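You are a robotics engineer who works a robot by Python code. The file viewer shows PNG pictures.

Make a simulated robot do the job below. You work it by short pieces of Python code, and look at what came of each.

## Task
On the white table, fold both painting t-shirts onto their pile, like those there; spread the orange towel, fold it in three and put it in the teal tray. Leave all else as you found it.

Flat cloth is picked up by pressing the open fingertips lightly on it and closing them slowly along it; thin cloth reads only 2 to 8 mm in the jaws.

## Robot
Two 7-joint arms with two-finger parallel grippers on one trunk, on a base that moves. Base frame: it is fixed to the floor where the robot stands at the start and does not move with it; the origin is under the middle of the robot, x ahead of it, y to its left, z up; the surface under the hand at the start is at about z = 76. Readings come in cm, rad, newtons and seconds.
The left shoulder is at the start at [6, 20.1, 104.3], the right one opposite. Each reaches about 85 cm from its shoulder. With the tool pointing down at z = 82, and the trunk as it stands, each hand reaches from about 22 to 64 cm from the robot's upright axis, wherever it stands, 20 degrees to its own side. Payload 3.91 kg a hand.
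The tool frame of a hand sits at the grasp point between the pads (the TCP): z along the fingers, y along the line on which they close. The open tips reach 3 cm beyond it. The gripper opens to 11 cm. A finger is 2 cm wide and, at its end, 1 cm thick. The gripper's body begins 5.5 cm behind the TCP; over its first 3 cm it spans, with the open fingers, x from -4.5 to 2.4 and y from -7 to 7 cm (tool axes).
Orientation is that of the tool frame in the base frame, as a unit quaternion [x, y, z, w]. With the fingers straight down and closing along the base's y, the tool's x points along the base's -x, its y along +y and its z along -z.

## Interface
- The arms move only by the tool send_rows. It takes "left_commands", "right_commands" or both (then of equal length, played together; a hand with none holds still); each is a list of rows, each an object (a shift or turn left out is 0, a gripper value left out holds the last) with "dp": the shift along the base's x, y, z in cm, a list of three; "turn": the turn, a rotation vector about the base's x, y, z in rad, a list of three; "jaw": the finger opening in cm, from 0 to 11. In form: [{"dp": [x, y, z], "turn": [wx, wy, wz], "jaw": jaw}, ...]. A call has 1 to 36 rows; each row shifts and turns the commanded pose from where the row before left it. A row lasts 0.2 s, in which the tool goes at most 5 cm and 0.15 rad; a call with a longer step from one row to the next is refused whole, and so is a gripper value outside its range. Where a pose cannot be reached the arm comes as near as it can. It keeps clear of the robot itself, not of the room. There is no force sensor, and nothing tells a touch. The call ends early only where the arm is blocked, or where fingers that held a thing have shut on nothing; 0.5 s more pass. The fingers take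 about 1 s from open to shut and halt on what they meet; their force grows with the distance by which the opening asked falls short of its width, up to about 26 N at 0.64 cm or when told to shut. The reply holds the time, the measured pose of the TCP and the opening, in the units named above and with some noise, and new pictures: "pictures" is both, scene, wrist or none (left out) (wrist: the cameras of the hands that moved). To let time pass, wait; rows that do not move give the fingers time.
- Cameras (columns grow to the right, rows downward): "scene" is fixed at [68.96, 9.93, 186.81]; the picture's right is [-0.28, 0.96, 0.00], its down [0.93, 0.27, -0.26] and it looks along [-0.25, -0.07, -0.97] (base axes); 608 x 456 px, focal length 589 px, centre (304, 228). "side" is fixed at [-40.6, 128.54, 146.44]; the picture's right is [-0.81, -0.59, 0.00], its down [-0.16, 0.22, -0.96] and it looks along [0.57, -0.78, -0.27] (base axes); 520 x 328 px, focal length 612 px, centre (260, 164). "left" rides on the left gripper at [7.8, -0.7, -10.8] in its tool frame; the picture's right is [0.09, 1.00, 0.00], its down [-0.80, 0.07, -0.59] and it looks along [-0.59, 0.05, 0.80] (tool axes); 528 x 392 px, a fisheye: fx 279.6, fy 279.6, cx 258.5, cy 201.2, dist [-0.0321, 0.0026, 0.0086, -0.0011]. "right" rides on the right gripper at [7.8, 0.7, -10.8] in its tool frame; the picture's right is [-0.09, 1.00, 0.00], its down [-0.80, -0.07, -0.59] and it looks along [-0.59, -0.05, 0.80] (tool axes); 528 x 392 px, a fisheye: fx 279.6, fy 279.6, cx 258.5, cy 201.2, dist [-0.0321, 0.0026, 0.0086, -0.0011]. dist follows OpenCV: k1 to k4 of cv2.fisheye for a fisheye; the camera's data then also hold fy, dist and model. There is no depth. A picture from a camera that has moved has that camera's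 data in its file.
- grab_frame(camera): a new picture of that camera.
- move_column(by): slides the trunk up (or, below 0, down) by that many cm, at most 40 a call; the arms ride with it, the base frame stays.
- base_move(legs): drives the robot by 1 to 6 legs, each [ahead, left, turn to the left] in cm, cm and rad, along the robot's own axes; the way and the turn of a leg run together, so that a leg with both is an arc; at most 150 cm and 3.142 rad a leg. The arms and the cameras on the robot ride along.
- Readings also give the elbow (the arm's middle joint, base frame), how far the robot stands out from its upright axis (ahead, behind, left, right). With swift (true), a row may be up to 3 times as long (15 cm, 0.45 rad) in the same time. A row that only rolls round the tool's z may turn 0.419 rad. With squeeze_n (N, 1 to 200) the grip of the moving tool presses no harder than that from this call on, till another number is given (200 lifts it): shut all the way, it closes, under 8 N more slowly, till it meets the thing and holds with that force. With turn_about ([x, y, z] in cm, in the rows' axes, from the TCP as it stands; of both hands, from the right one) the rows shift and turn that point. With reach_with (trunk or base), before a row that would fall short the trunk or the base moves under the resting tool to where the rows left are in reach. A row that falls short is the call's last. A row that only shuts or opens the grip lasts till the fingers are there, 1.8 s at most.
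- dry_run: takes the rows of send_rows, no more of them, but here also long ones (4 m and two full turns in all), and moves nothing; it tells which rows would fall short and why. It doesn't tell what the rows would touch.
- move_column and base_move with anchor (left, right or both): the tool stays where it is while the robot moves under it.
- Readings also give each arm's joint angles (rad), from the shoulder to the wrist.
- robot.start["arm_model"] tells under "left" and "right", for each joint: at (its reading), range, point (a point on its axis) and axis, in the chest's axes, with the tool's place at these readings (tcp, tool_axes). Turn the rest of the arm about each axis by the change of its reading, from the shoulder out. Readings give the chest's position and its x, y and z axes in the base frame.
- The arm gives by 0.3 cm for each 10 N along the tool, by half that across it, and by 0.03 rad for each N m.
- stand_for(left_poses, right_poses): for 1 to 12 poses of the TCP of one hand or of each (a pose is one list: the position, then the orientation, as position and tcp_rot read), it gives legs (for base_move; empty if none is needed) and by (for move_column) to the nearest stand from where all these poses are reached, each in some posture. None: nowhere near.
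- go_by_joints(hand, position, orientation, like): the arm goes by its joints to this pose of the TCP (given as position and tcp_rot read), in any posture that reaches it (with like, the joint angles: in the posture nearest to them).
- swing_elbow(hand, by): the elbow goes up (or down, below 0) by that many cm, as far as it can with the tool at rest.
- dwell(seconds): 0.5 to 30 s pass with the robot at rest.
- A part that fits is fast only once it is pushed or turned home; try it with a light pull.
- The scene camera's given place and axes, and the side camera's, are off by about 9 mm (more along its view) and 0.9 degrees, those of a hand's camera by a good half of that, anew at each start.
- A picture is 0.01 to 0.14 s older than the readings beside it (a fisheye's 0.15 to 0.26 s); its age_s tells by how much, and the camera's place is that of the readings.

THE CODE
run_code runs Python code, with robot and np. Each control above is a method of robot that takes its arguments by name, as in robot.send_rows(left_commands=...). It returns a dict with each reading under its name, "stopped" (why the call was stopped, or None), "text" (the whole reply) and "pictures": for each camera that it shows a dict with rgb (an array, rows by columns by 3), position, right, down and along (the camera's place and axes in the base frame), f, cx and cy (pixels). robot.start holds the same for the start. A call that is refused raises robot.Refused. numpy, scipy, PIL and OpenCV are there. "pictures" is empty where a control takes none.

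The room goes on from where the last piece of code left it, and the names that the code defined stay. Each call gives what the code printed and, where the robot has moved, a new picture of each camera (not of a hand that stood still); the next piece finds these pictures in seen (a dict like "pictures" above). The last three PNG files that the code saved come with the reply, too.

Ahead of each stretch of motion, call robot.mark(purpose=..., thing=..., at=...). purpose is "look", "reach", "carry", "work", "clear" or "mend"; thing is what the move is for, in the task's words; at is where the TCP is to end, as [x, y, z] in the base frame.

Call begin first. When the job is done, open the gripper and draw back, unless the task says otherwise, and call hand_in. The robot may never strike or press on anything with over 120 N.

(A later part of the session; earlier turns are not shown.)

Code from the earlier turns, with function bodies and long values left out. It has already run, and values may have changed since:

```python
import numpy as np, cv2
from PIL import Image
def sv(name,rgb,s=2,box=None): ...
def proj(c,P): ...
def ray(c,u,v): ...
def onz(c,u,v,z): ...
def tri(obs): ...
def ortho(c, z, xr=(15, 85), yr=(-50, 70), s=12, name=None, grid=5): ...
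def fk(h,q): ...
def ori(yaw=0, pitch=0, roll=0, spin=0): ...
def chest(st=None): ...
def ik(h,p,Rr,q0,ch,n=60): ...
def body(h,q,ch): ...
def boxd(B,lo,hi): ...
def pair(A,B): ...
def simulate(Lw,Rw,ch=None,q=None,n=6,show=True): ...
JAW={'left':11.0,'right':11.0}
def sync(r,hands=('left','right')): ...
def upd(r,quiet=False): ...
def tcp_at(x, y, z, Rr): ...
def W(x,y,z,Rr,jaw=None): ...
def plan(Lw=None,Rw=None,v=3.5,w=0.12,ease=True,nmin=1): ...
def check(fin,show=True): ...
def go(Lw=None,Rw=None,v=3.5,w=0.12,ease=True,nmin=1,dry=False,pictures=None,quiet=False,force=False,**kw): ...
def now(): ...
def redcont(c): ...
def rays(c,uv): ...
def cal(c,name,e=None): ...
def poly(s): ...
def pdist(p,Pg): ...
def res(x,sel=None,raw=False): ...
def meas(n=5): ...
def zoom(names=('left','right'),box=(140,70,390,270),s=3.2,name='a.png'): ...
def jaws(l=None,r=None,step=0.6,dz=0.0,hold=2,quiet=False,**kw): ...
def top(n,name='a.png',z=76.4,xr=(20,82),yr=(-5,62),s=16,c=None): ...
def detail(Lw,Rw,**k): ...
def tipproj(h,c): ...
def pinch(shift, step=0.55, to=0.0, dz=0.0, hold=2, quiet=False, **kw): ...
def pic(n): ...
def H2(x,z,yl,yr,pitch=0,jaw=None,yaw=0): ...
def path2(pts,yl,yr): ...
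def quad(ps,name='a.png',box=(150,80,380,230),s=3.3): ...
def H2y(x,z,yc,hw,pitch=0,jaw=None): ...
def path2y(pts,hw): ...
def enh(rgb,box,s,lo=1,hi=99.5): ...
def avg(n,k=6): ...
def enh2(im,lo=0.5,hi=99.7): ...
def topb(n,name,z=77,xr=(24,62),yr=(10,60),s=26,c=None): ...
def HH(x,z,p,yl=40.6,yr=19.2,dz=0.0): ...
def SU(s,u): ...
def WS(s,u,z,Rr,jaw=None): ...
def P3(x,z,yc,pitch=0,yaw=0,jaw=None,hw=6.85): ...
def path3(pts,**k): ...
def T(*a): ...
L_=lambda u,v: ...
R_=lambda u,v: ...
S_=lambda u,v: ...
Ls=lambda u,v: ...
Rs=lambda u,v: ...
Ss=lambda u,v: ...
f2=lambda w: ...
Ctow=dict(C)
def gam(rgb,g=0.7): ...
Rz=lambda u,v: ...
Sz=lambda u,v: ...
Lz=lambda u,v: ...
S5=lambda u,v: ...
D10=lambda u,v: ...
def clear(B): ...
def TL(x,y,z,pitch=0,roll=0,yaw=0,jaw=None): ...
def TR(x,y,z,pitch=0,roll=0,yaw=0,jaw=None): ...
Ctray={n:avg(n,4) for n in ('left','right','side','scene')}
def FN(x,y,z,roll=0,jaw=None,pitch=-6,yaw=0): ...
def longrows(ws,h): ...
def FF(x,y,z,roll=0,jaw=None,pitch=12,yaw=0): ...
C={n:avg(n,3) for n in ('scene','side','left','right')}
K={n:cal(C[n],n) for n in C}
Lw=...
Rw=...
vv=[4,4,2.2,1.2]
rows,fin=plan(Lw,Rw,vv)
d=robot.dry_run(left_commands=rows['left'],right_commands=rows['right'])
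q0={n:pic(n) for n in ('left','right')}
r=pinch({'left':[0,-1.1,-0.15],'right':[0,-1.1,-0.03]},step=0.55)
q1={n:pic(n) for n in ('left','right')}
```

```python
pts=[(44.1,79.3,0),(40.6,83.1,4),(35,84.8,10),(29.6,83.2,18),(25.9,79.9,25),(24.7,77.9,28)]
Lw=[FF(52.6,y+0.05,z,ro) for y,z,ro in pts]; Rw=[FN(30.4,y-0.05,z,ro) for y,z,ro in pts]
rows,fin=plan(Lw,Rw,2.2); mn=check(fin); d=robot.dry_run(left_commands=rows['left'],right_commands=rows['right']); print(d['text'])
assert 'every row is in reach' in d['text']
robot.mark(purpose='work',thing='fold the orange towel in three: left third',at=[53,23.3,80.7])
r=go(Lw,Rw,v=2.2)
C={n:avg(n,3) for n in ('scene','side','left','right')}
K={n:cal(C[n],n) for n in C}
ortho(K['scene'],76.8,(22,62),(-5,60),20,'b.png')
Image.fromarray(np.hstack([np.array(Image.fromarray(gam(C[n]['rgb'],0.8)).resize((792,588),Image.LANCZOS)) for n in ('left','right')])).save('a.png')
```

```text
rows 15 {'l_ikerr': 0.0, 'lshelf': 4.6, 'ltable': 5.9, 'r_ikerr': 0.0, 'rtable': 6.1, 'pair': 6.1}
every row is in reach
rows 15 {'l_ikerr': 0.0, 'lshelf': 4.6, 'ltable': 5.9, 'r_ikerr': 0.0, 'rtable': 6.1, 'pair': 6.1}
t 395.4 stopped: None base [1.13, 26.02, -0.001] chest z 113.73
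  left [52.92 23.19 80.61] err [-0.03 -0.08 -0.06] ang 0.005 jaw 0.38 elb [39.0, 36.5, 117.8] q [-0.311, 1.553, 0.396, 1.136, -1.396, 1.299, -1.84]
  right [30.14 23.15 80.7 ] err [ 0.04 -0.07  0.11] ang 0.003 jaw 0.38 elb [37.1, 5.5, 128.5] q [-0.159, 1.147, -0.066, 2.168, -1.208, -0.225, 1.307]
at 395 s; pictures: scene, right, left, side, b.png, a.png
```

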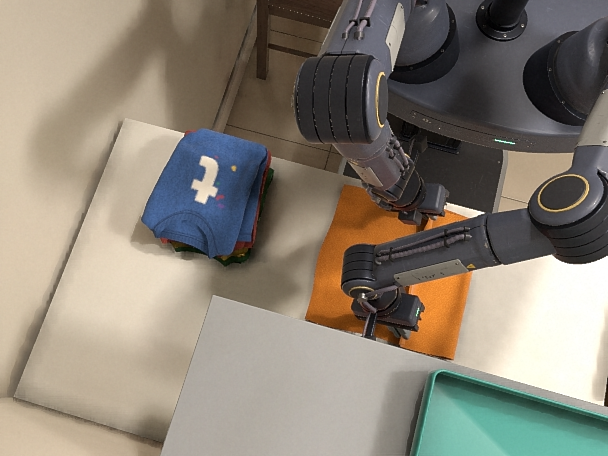

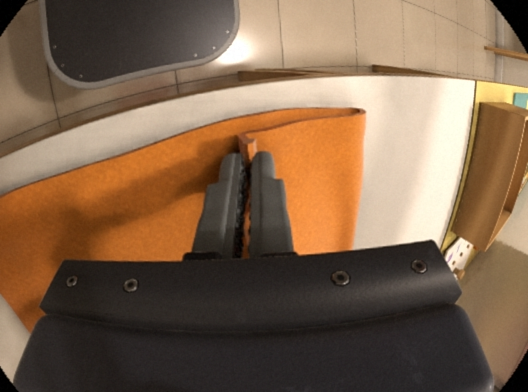

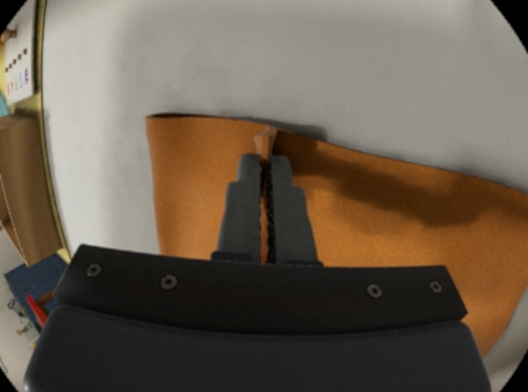

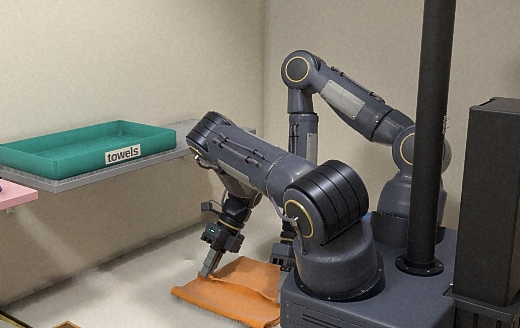

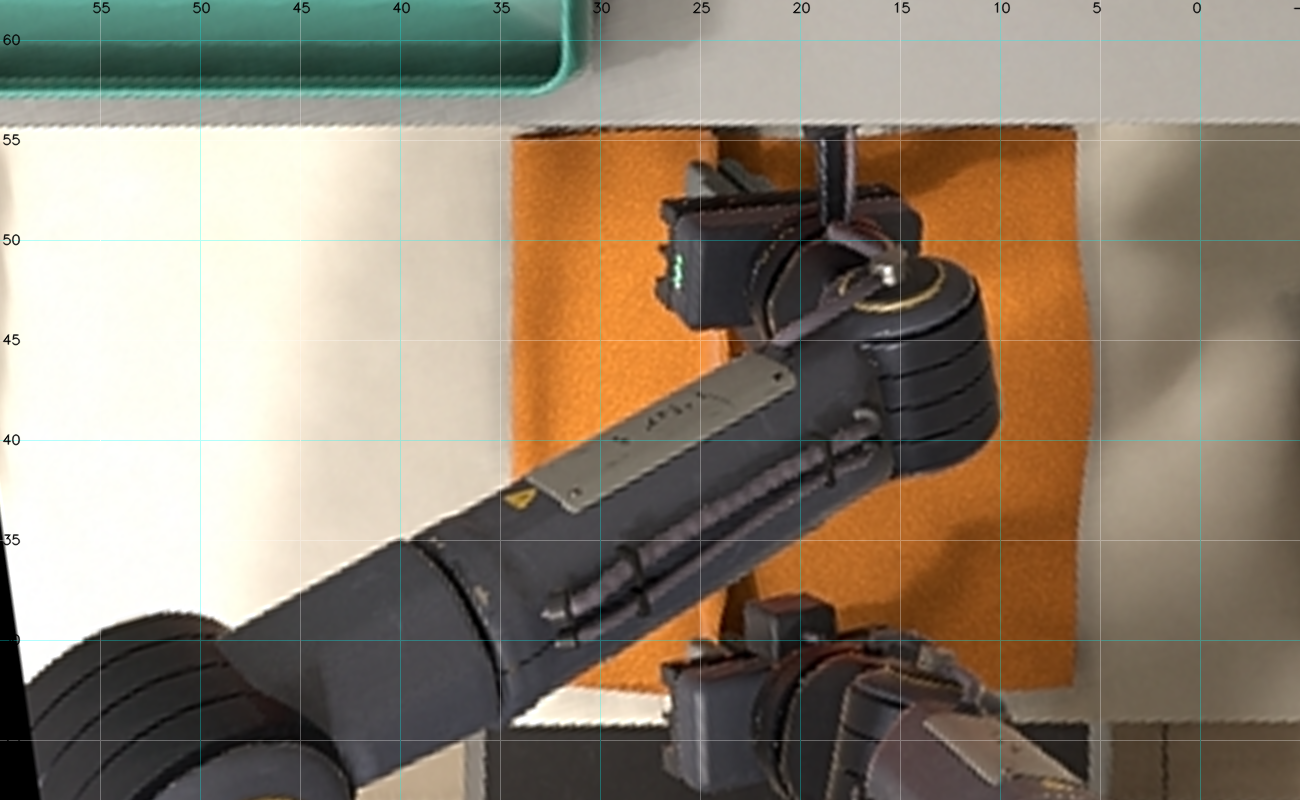

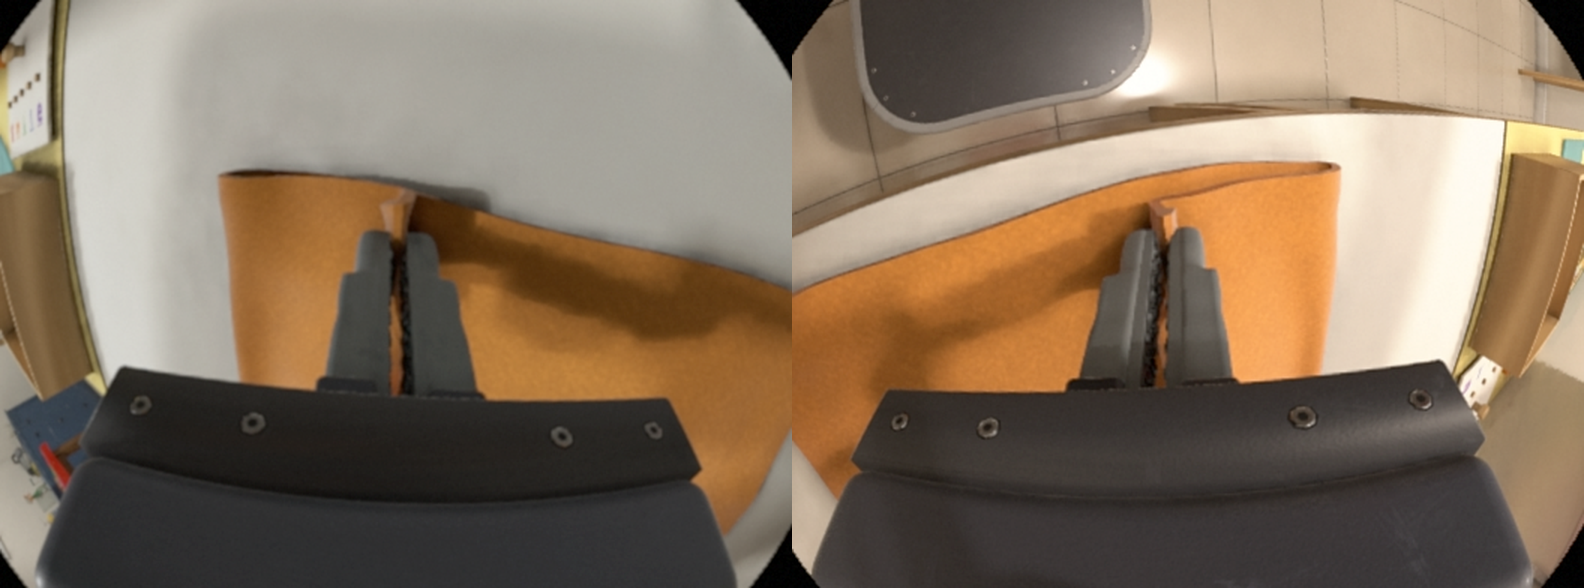

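```python
robot.mark(purpose='clear',thing='orange towel, left third folded',at=[53,20,81])
pts=[(24.5,77.9,24,2.4),(21.0,77.8,14,2.8),(16.5,79.6,6,3.2)]
Lw=[FF(52.6,y,z,ro,j) for y,z,ro,j in pts]; Rw=[FN(30.4,y,z,ro,j) for y,z,ro,j in pts]
Lw+=[FF(52.7,10,80,0,3.4),FF(52.7,7.45,78,0,3.4),FF(52.7,7.45,76.12,0,3.4)]
Rw+=[FN(30.2,10,80,0,3.4),FN(30.2,7.6,78,0,3.4),FN(30.2,7.6,76.2,0,3.4)]
vv=[0.1,1.6,2.4,3,2,1.2]
rows,fin=plan(Lw,Rw,vv); mn=check(fin); d=robot.dry_run(left_commands=rows['left'],right_commands=rows['right']); print(d['text'])
assert 'every row is in reach' in d['text']
r=go(Lw[:3],Rw[:3],v=vv[:3])
robot.mark(purpose='reach',thing='orange towel, right short edge',at=[53,7.5,79.3])
r=go(Lw[3:],Rw[3:],v=vv[3:])
C={n:avg(n,3) for n in ('scene','side','left','right')}
K={n:cal(C[n],n) for n in C}
ortho(K['scene'],76.8,(22,62),(-5,60),20,'b.png')
Image.fromarray(np.hstack([np.array(Image.fromarray(gam(C[n]['rgb'],0.8)).resize((792,588),Image.LANCZOS)) for n in ('left','right')])).save('a.png')
```

```text
rows 12 {'l_ikerr': 0.0, 'lshelf': 6.9, 'ltable': 6.1, 'r_ikerr': 0.0, 'rtable': 6.3, 'pair': 6.3}
every row is in reach
rows 7 {'l_ikerr': 0.0, 'lshelf': 7.2, 'ltable': 6.1, 'r_ikerr': 0.0, 'rtable': 6.3, 'pair': 6.6}
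t 397.5 stopped: None base [1.13, 26.02, -0.001] chest z 113.68
  left [52.97 16.12 82.67] err [ 0.02 -0.05 -0.06] ang 0.003 jaw 3.29 elb [39.5, 39.1, 119.0] q [-0.248, 1.492, 0.546, 1.199, -1.388, 1.065, -1.794]
  right [29.97 16.12 82.7 ] err [-0.05 -0.06  0.06] ang 0.007 jaw 3.27 elb [34.1, 7.2, 133.4] q [-0.29, 1.009, -0.126, 2.232, -1.093, 0.131, 1.321]
rows 7 {'l_ikerr': 0.0, 'lshelf': 6.9, 'ltable': 7.6, 'r_ikerr': 0.0, 'rtable': 7.7, 'pair': 6.3}
t 399.6 stopped: None base [1.12, 26.02, -0.001] chest z 113.73
  left [53.07  7.33 79.4 ] err [ 0.02 -0.12  0.14] ang 0.005 jaw 3.29 elb [37.9, 32.8, 113.9] q [-0.379, 1.698, 0.602, 0.881, -1.346, 1.026, -1.862]
  right [29.81  7.54 79.4 ] err [-0.01 -0.06  0.14] ang 0.004 jaw 3.27 elb [35.5, 10.4, 130.7] q [-0.342, 1.133, -0.473, 2.227, -1.342, -0.094, 1.443]
at 400 s; pictures: scene, right, left, side, b.png, a.png
```

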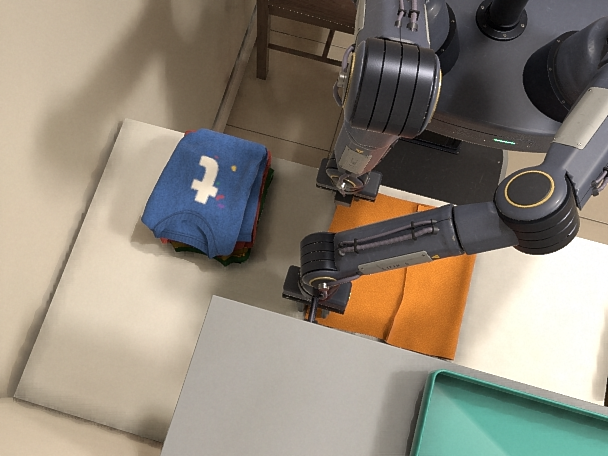

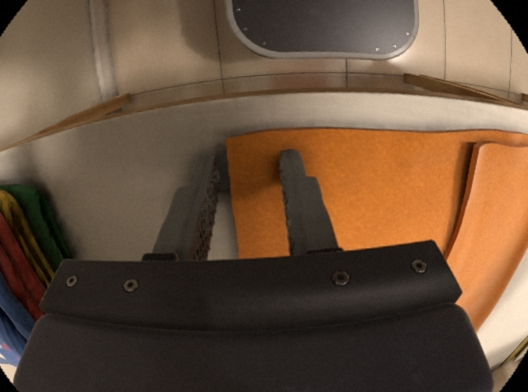

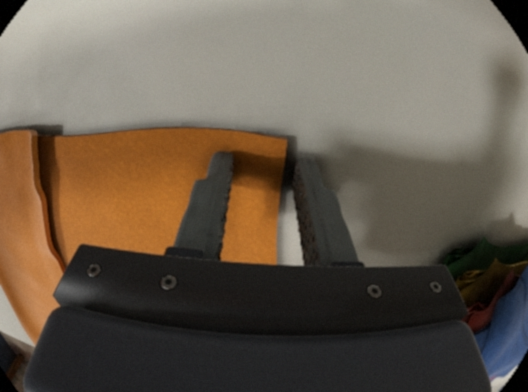

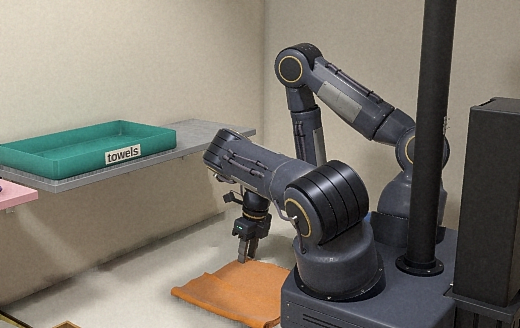

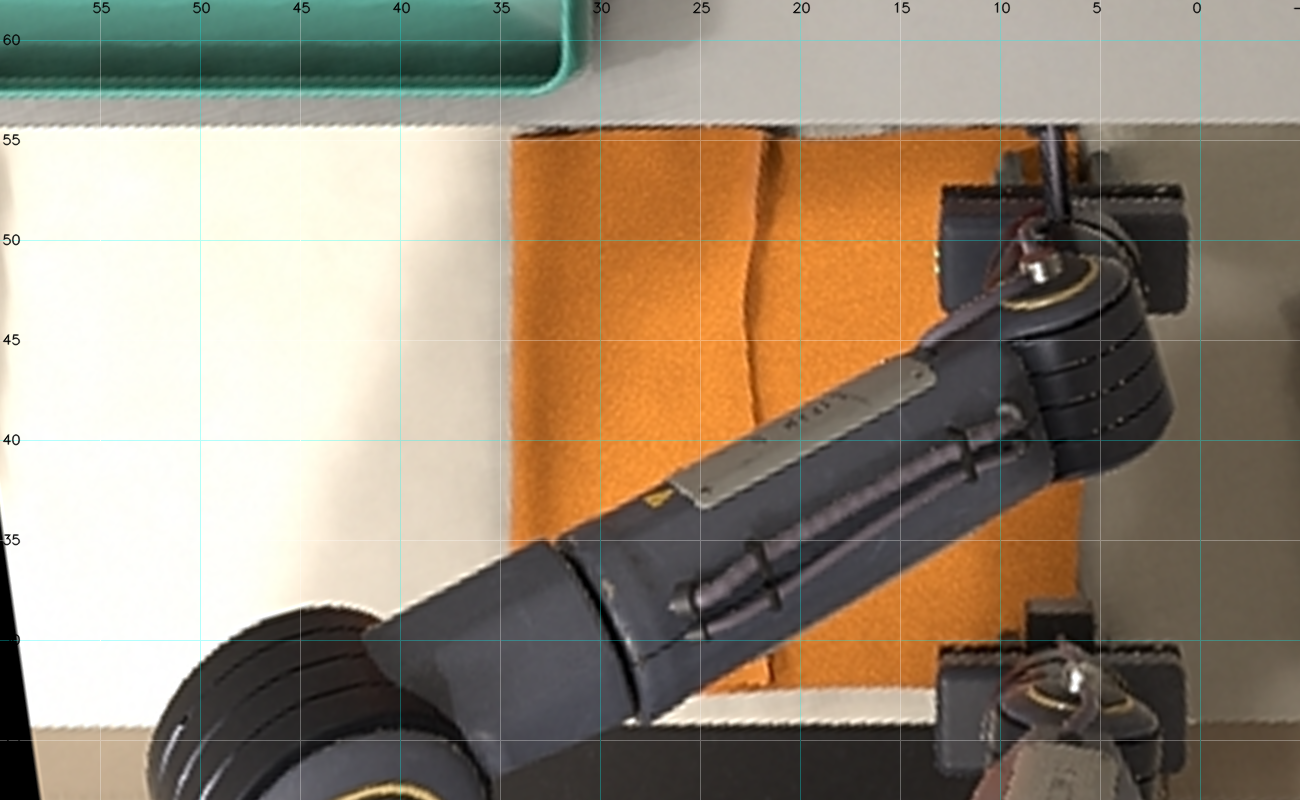

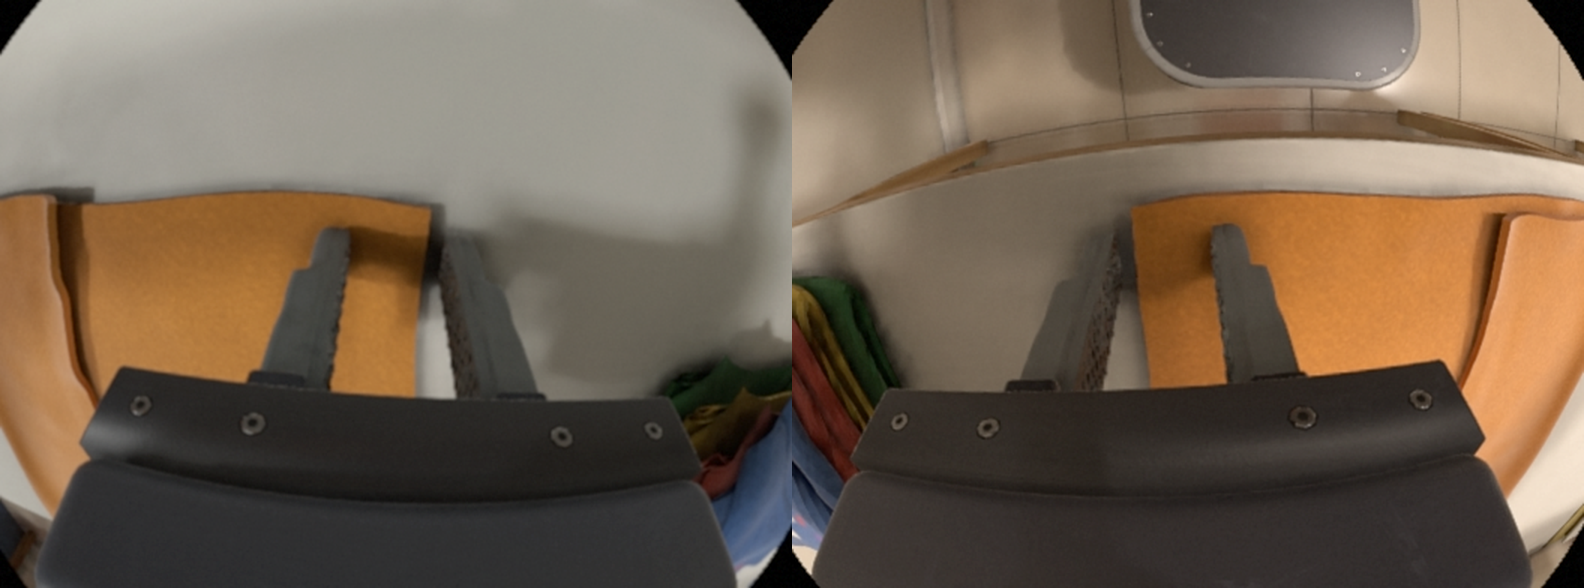

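```python
r=pinch({'left':[0,1.3,-0.04],'right':[0,1.3,-0.03]},step=0.55)
if r['stopped']:
    JAW['left']=float(r['left_opening']); JAW['right']=float(r['right_opening'])
q1={n:pic(n) for n in ('left','right')}
quad([q1],'a.png',box=(130,60,400,260),s=2.9)
ortho(cal(pic('scene'),'scene'),76.8,(22,62),(-5,60),20,'b.png');
```

```text
t 401.7 stopped: None base [1.13, 26.02, -0.001] chest z 113.73
  left [53.06  8.6  79.38] err [ 0.01 -0.15  0.16] ang 0.006 jaw 0.43 elb [38.4, 34.2, 114.6] q [-0.344, 1.667, 0.586, 0.951, -1.36, 0.993, -1.838]
  right [29.8   8.93 79.44] err [-0.02  0.03  0.21] ang 0.004 jaw 0.49 elb [35.2, 11.5, 130.8] q [-0.379, 1.143, -0.449, 2.225, -1.269, -0.075, 1.422]
at 402 s; pictures: scene, right, left, side, a.png, b.png
```

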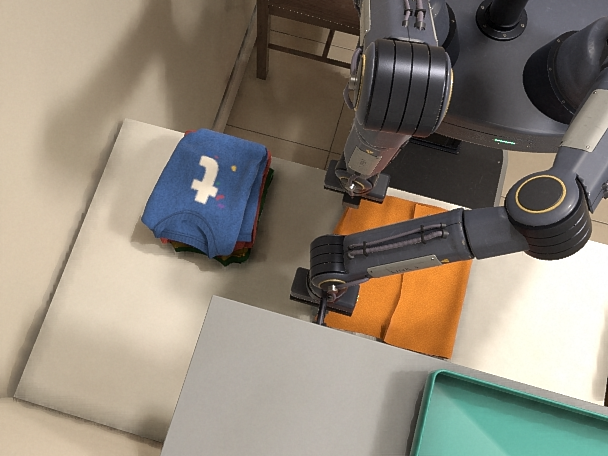

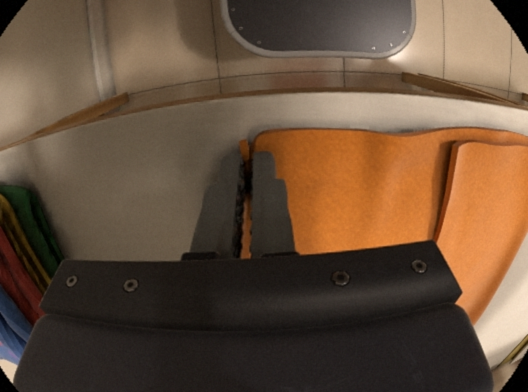

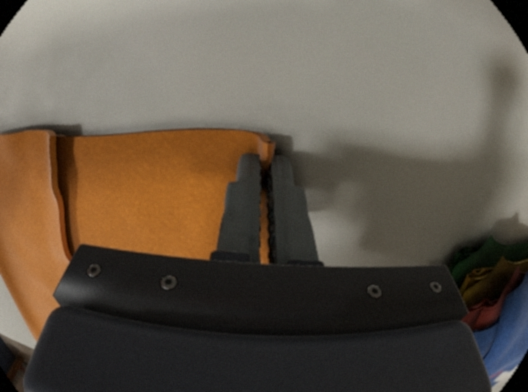

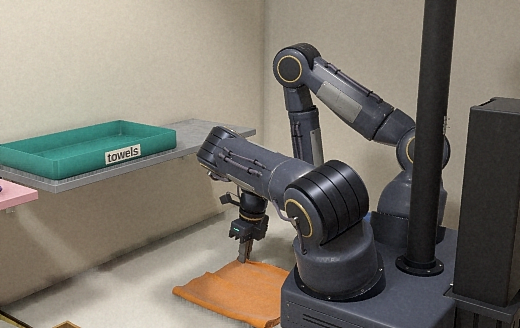

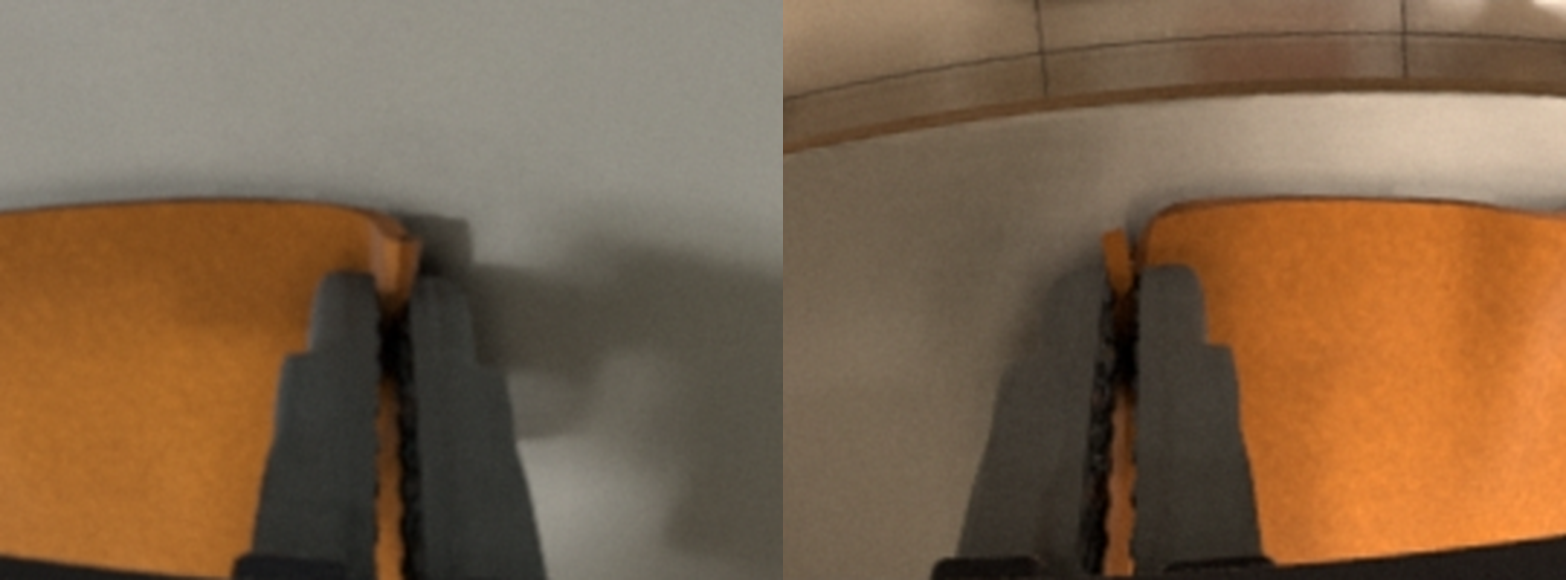

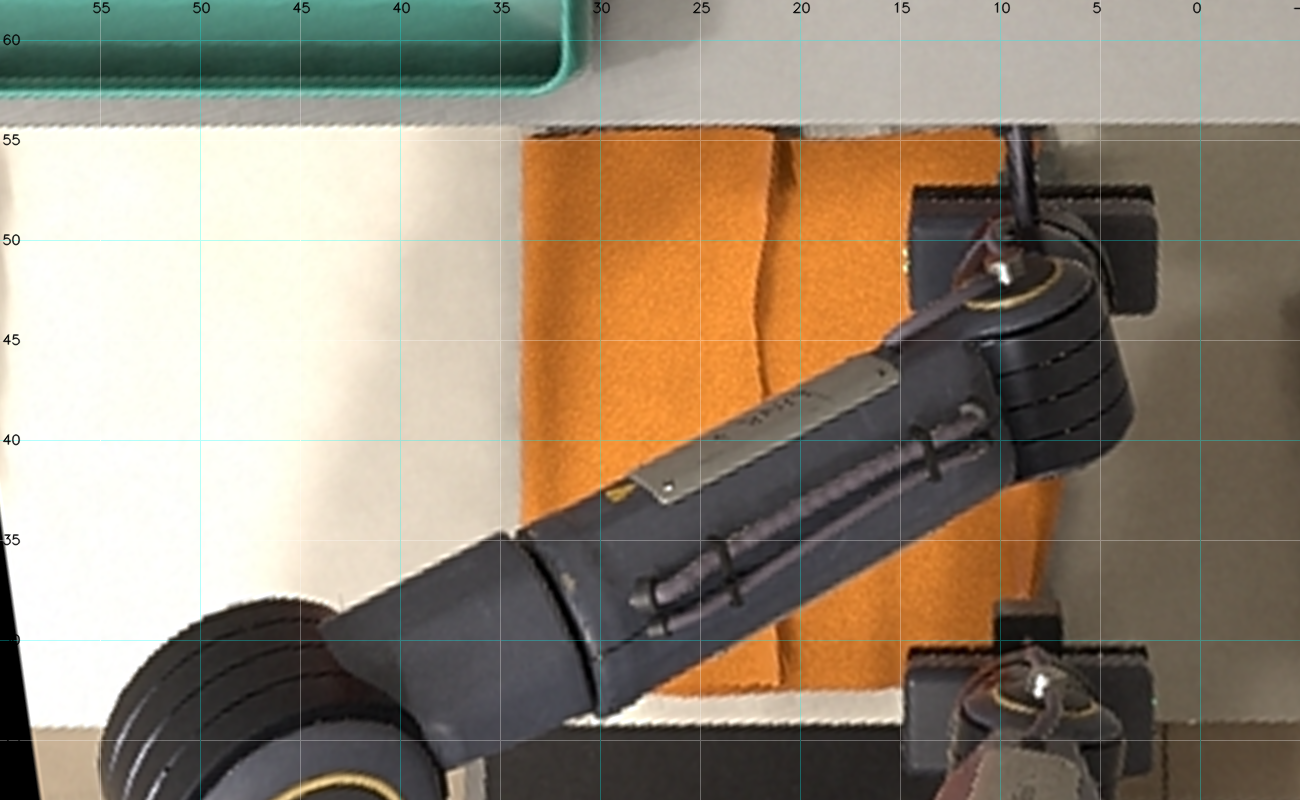

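```python
pts=[(9.6,79.3,0),(13.3,83.5,-4),(19.7,85.6,-10),(25.7,84,-18),(29.5,80.7,-25),(30.8,78.7,-28)]
Lw=[FF(52.7,y-0.05,z,ro) for y,z,ro in pts]; Rw=[FN(30.2,y+0.05,z,ro) for y,z,ro in pts]
rows,fin=plan(Lw,Rw,2.2); mn=check(fin); d=robot.dry_run(left_commands=rows['left'],right_commands=rows['right']); print(d['text'])
assert 'every row is in reach' in d['text']
robot.mark(purpose='work',thing='fold the orange towel in three: right third',at=[53,32.2,81.5])
r=go(Lw,Rw,v=2.2)
C={n:avg(n,3) for n in ('scene','side','left','right')}
K={n:cal(C[n],n) for n in C}
ortho(K['scene'],77.3,(22,62),(-5,60),20,'b.png')
Image.fromarray(np.hstack([np.array(Image.fromarray(gam(C[n]['rgb'],0.8)).resize((792,588),Image.LANCZOS)) for n in ('left','right')])).save('a.png')
```

```text
rows 16 {'l_ikerr': 0.0, 'lshelf': 3.7, 'ltable': 6.7, 'r_ikerr': 0.0, 'rtable': 6.9, 'pair': 6.3}
every row is in reach
rows 16 {'l_ikerr': 0.0, 'lshelf': 3.7, 'ltable': 6.7, 'r_ikerr': 0.0, 'rtable': 6.9, 'pair': 6.3}
t 406.2 stopped: None base [1.13, 26.02, -0.001] chest z 113.73
  left [53.06 32.32 81.45] err [ 0.01  0.09 -0.02] ang 0.003 jaw 0.41 elb [35.3, 64.1, 116.4] q [0.515, 1.309, 0.688, 1.641, -1.407, 0.464, -2.142]
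  right [29.89 32.33 81.52] err [-0.01  0.05  0.13] ang 0.002 jaw 0.46 elb [31.3, 25.3, 126.1] q [-0.745, 1.426, 0.143, 1.566, -0.691, 1.049, 1.496]
at 406 s; pictures: scene, right, left, side, b.png, a.png
```

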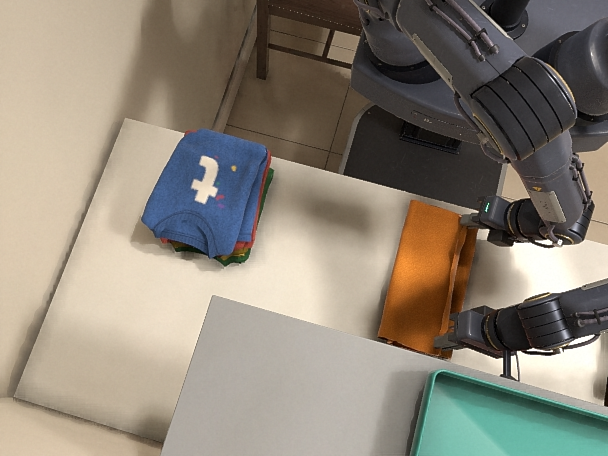

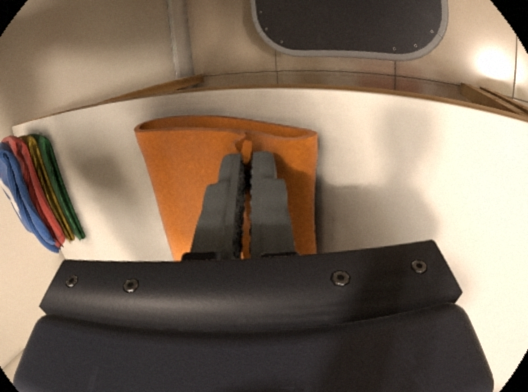

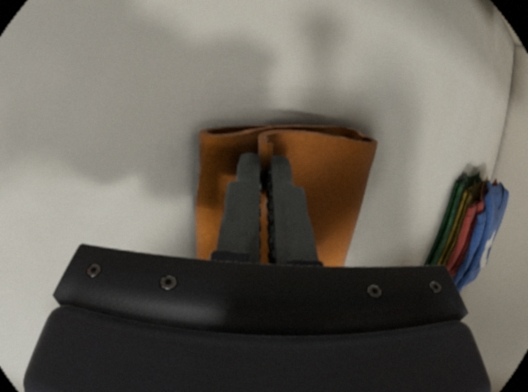

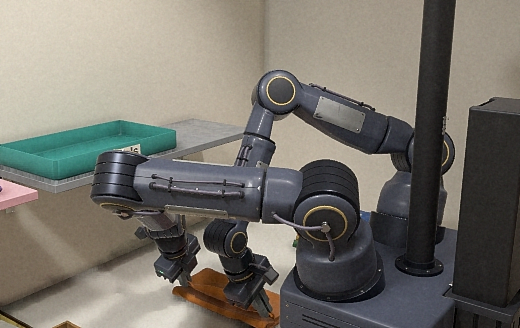

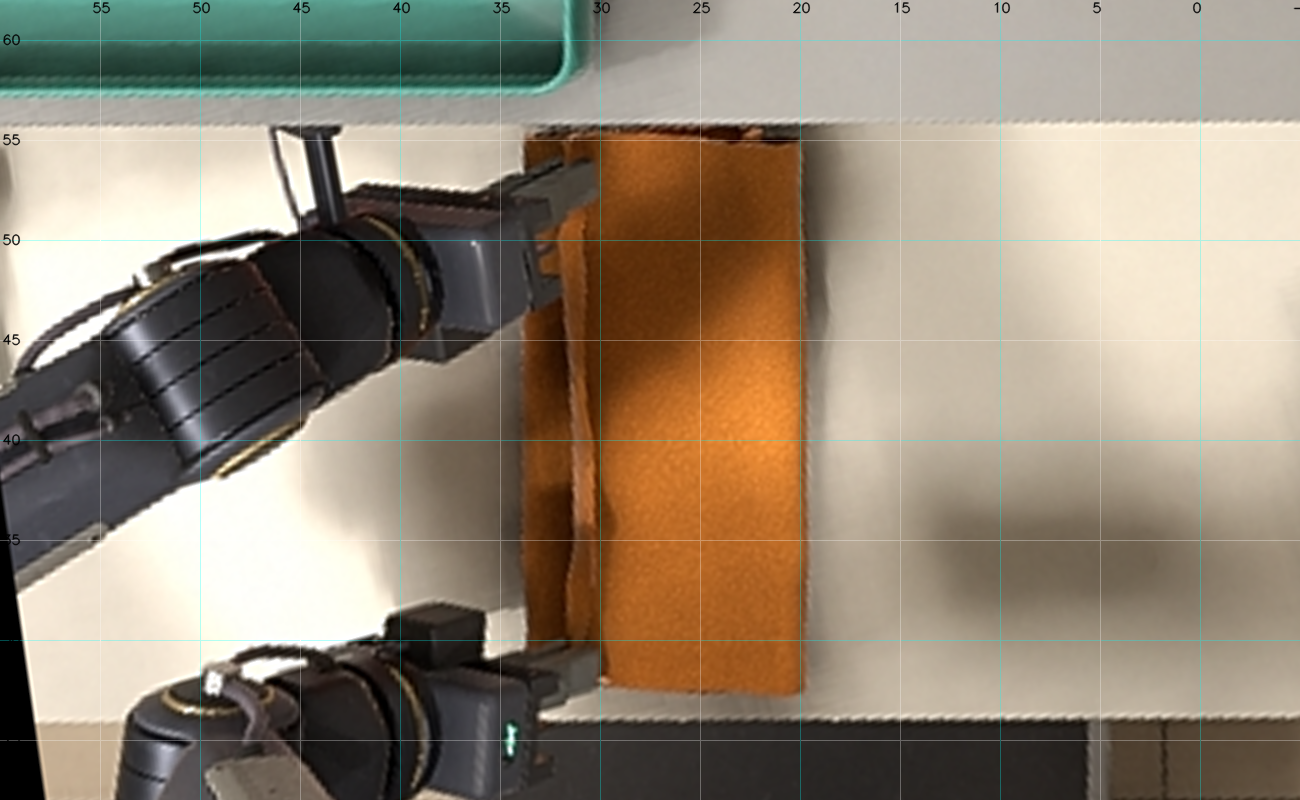

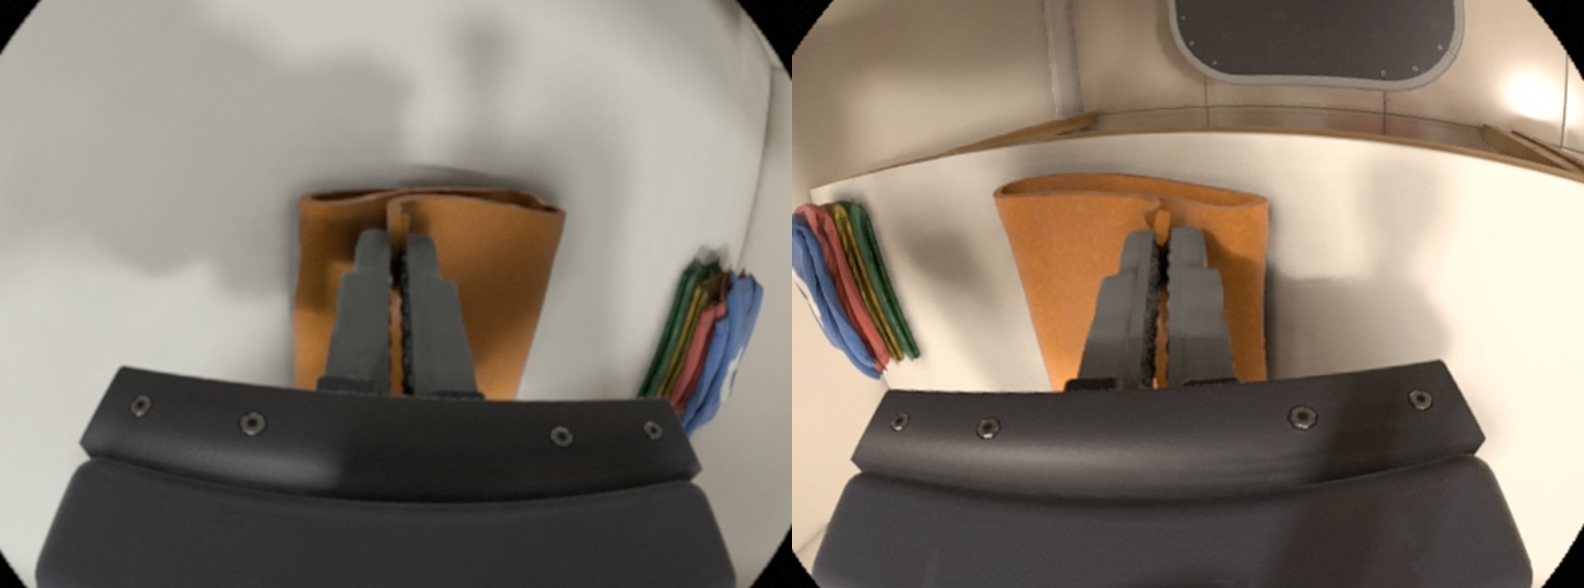

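```python
robot.mark(purpose='clear',thing='orange towel, folded in three',at=[53,34,84])
pts=[(31.0,78.7,-24,2.4),(34.8,78.4,-14,2.8),(35.3,80.0,-6,3.4),(33.5,81.5,0,4.0)]
Lw=[FF(52.7,y,z,ro,j) for y,z,ro,j in pts]; Rw=[FN(30.2,y,z,ro,j) for y,z,ro,j in pts]
vv=[0.1,1.5,1.5,1.5]
r=go(Lw,Rw,v=vv)
C={n:avg(n,3) for n in ('scene','side','left','right')}
K={n:cal(C[n],n) for n in C}
a=ortho(K['scene'],77.3,(24,60),(12,42),20); b=ortho(K['left'],77.3,(24,60),(12,42),20); c=ortho(K['right'],77.3,(24,60),(12,42),20)
Image.fromarray(np.hstack([a,gam(b),c])).save('b.png')
Image.fromarray(np.hstack([np.array(Image.fromarray(gam(C[n]['rgb'],0.8)).resize((792,588),Image.LANCZOS)) for n in ('left','right')])).save('a.png')
sv('c.png',C['side']['rgb'],7,box=(150,230,310,328))
```

```text
rows 8 {'l_ikerr': 0.0, 'lshelf': 6.4, 'ltable': 6.9, 'r_ikerr': 0.0, 'rtable': 7.2, 'pair': 6.4}
t 408.2 stopped: None base [1.13, 26.02, -0.001] chest z 113.76
  left [53.01 33.54 84.61] err [-0.04  0.04 -0.03] ang 0.004 jaw 3.89 elb [37.6, 55.7, 123.8] q [0.183, 1.183, 0.541, 1.634, -1.491, 0.838, -1.869]
  right [29.8  33.5  84.73] err [-0.02  0.    0.17] ang 0.003 jaw 3.86 elb [33.0, 17.1, 131.8] q [-0.572, 1.178, 0.202, 1.885, -0.81, 0.555, 1.482]
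at 408 s; pictures: scene, right, left, side, b.png, a.png, c.png
```

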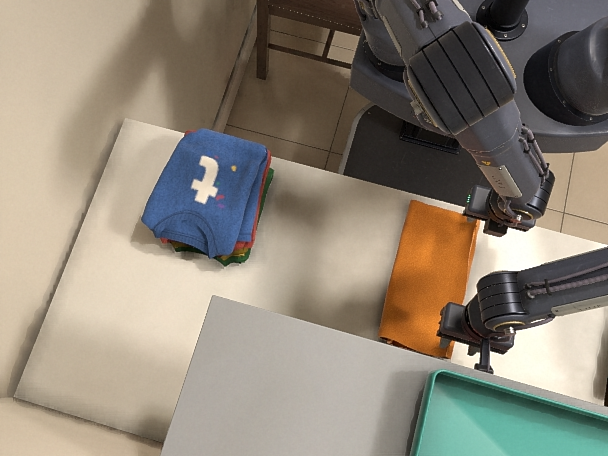

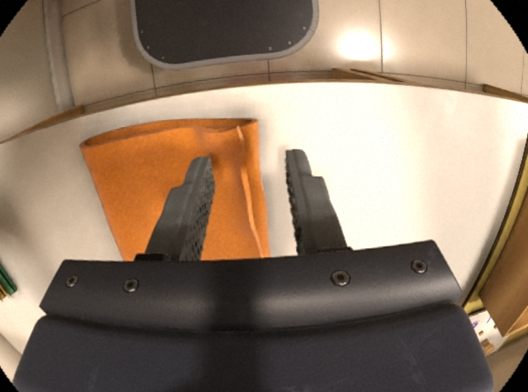

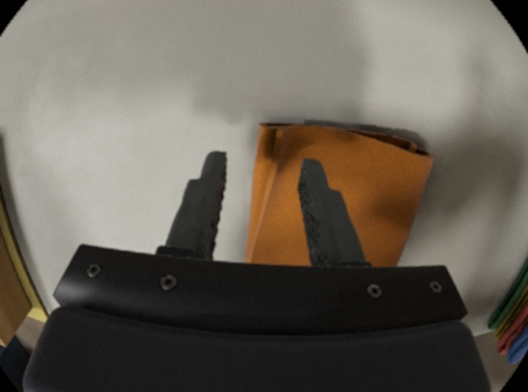

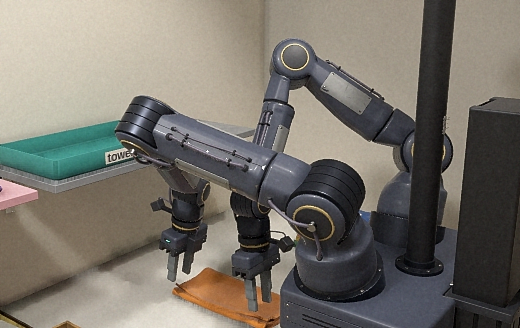

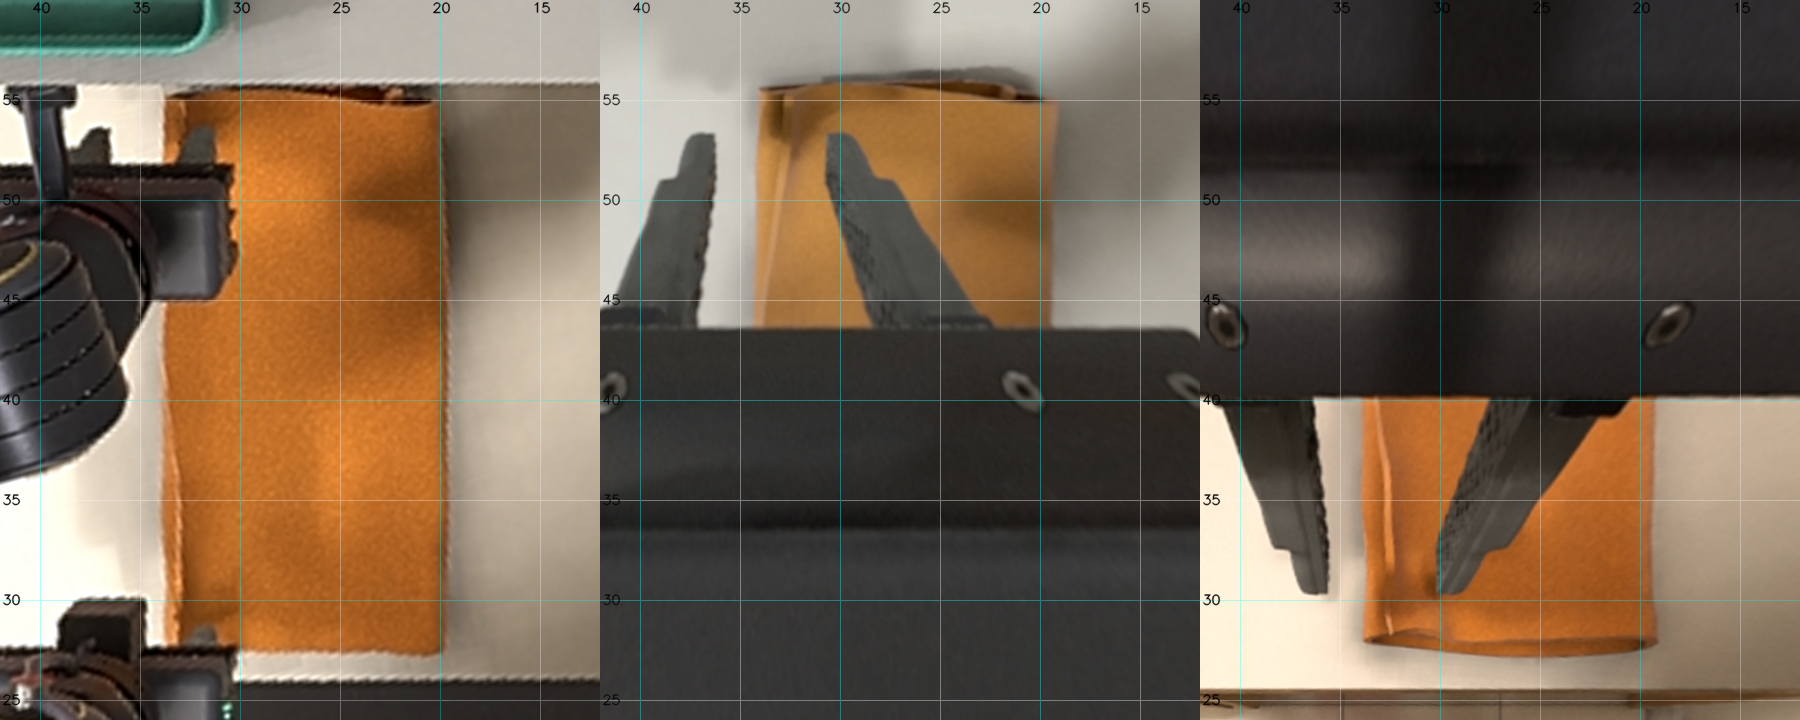

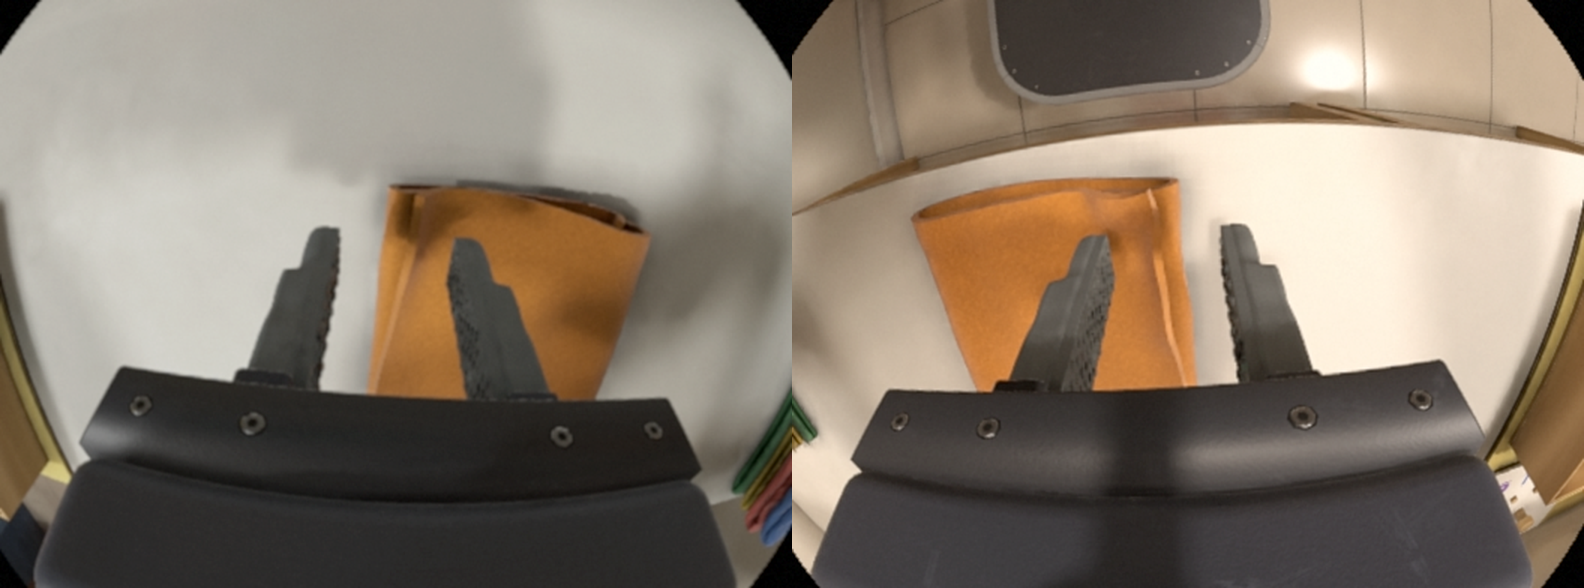

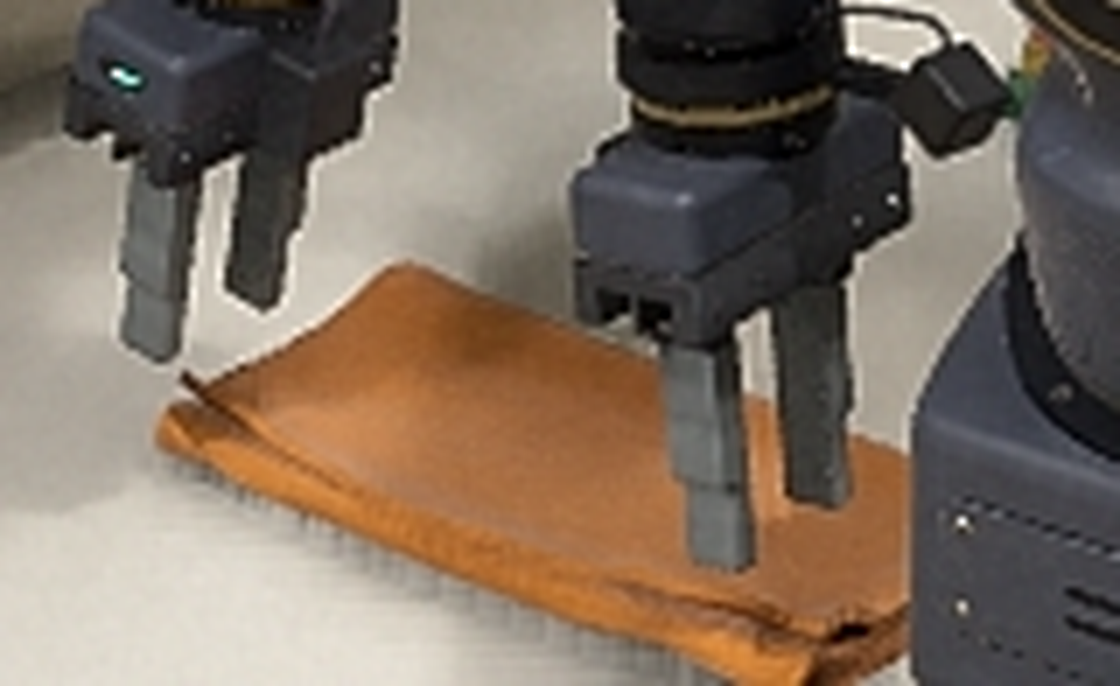

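```python
Kt={n:cal(Ctray[n],n) for n in Ctray}
sv('a.png',Ctray['left']['rgb'],5,box=(310,0,528,230))
sv('b.png',Ctow['side']['rgb'],7,box=(0,105,200,200))
a=ortho(Kt['left'],115,(55,90),(18,66),20); b=ortho(cal(Ctow['side'],'side'),115,(55,90),(18,66),20)
Image.fromarray(np.hstack([a,b])).save('c.png')
```

```text
at 408 s; pictures: a.png, b.png, c.png
```

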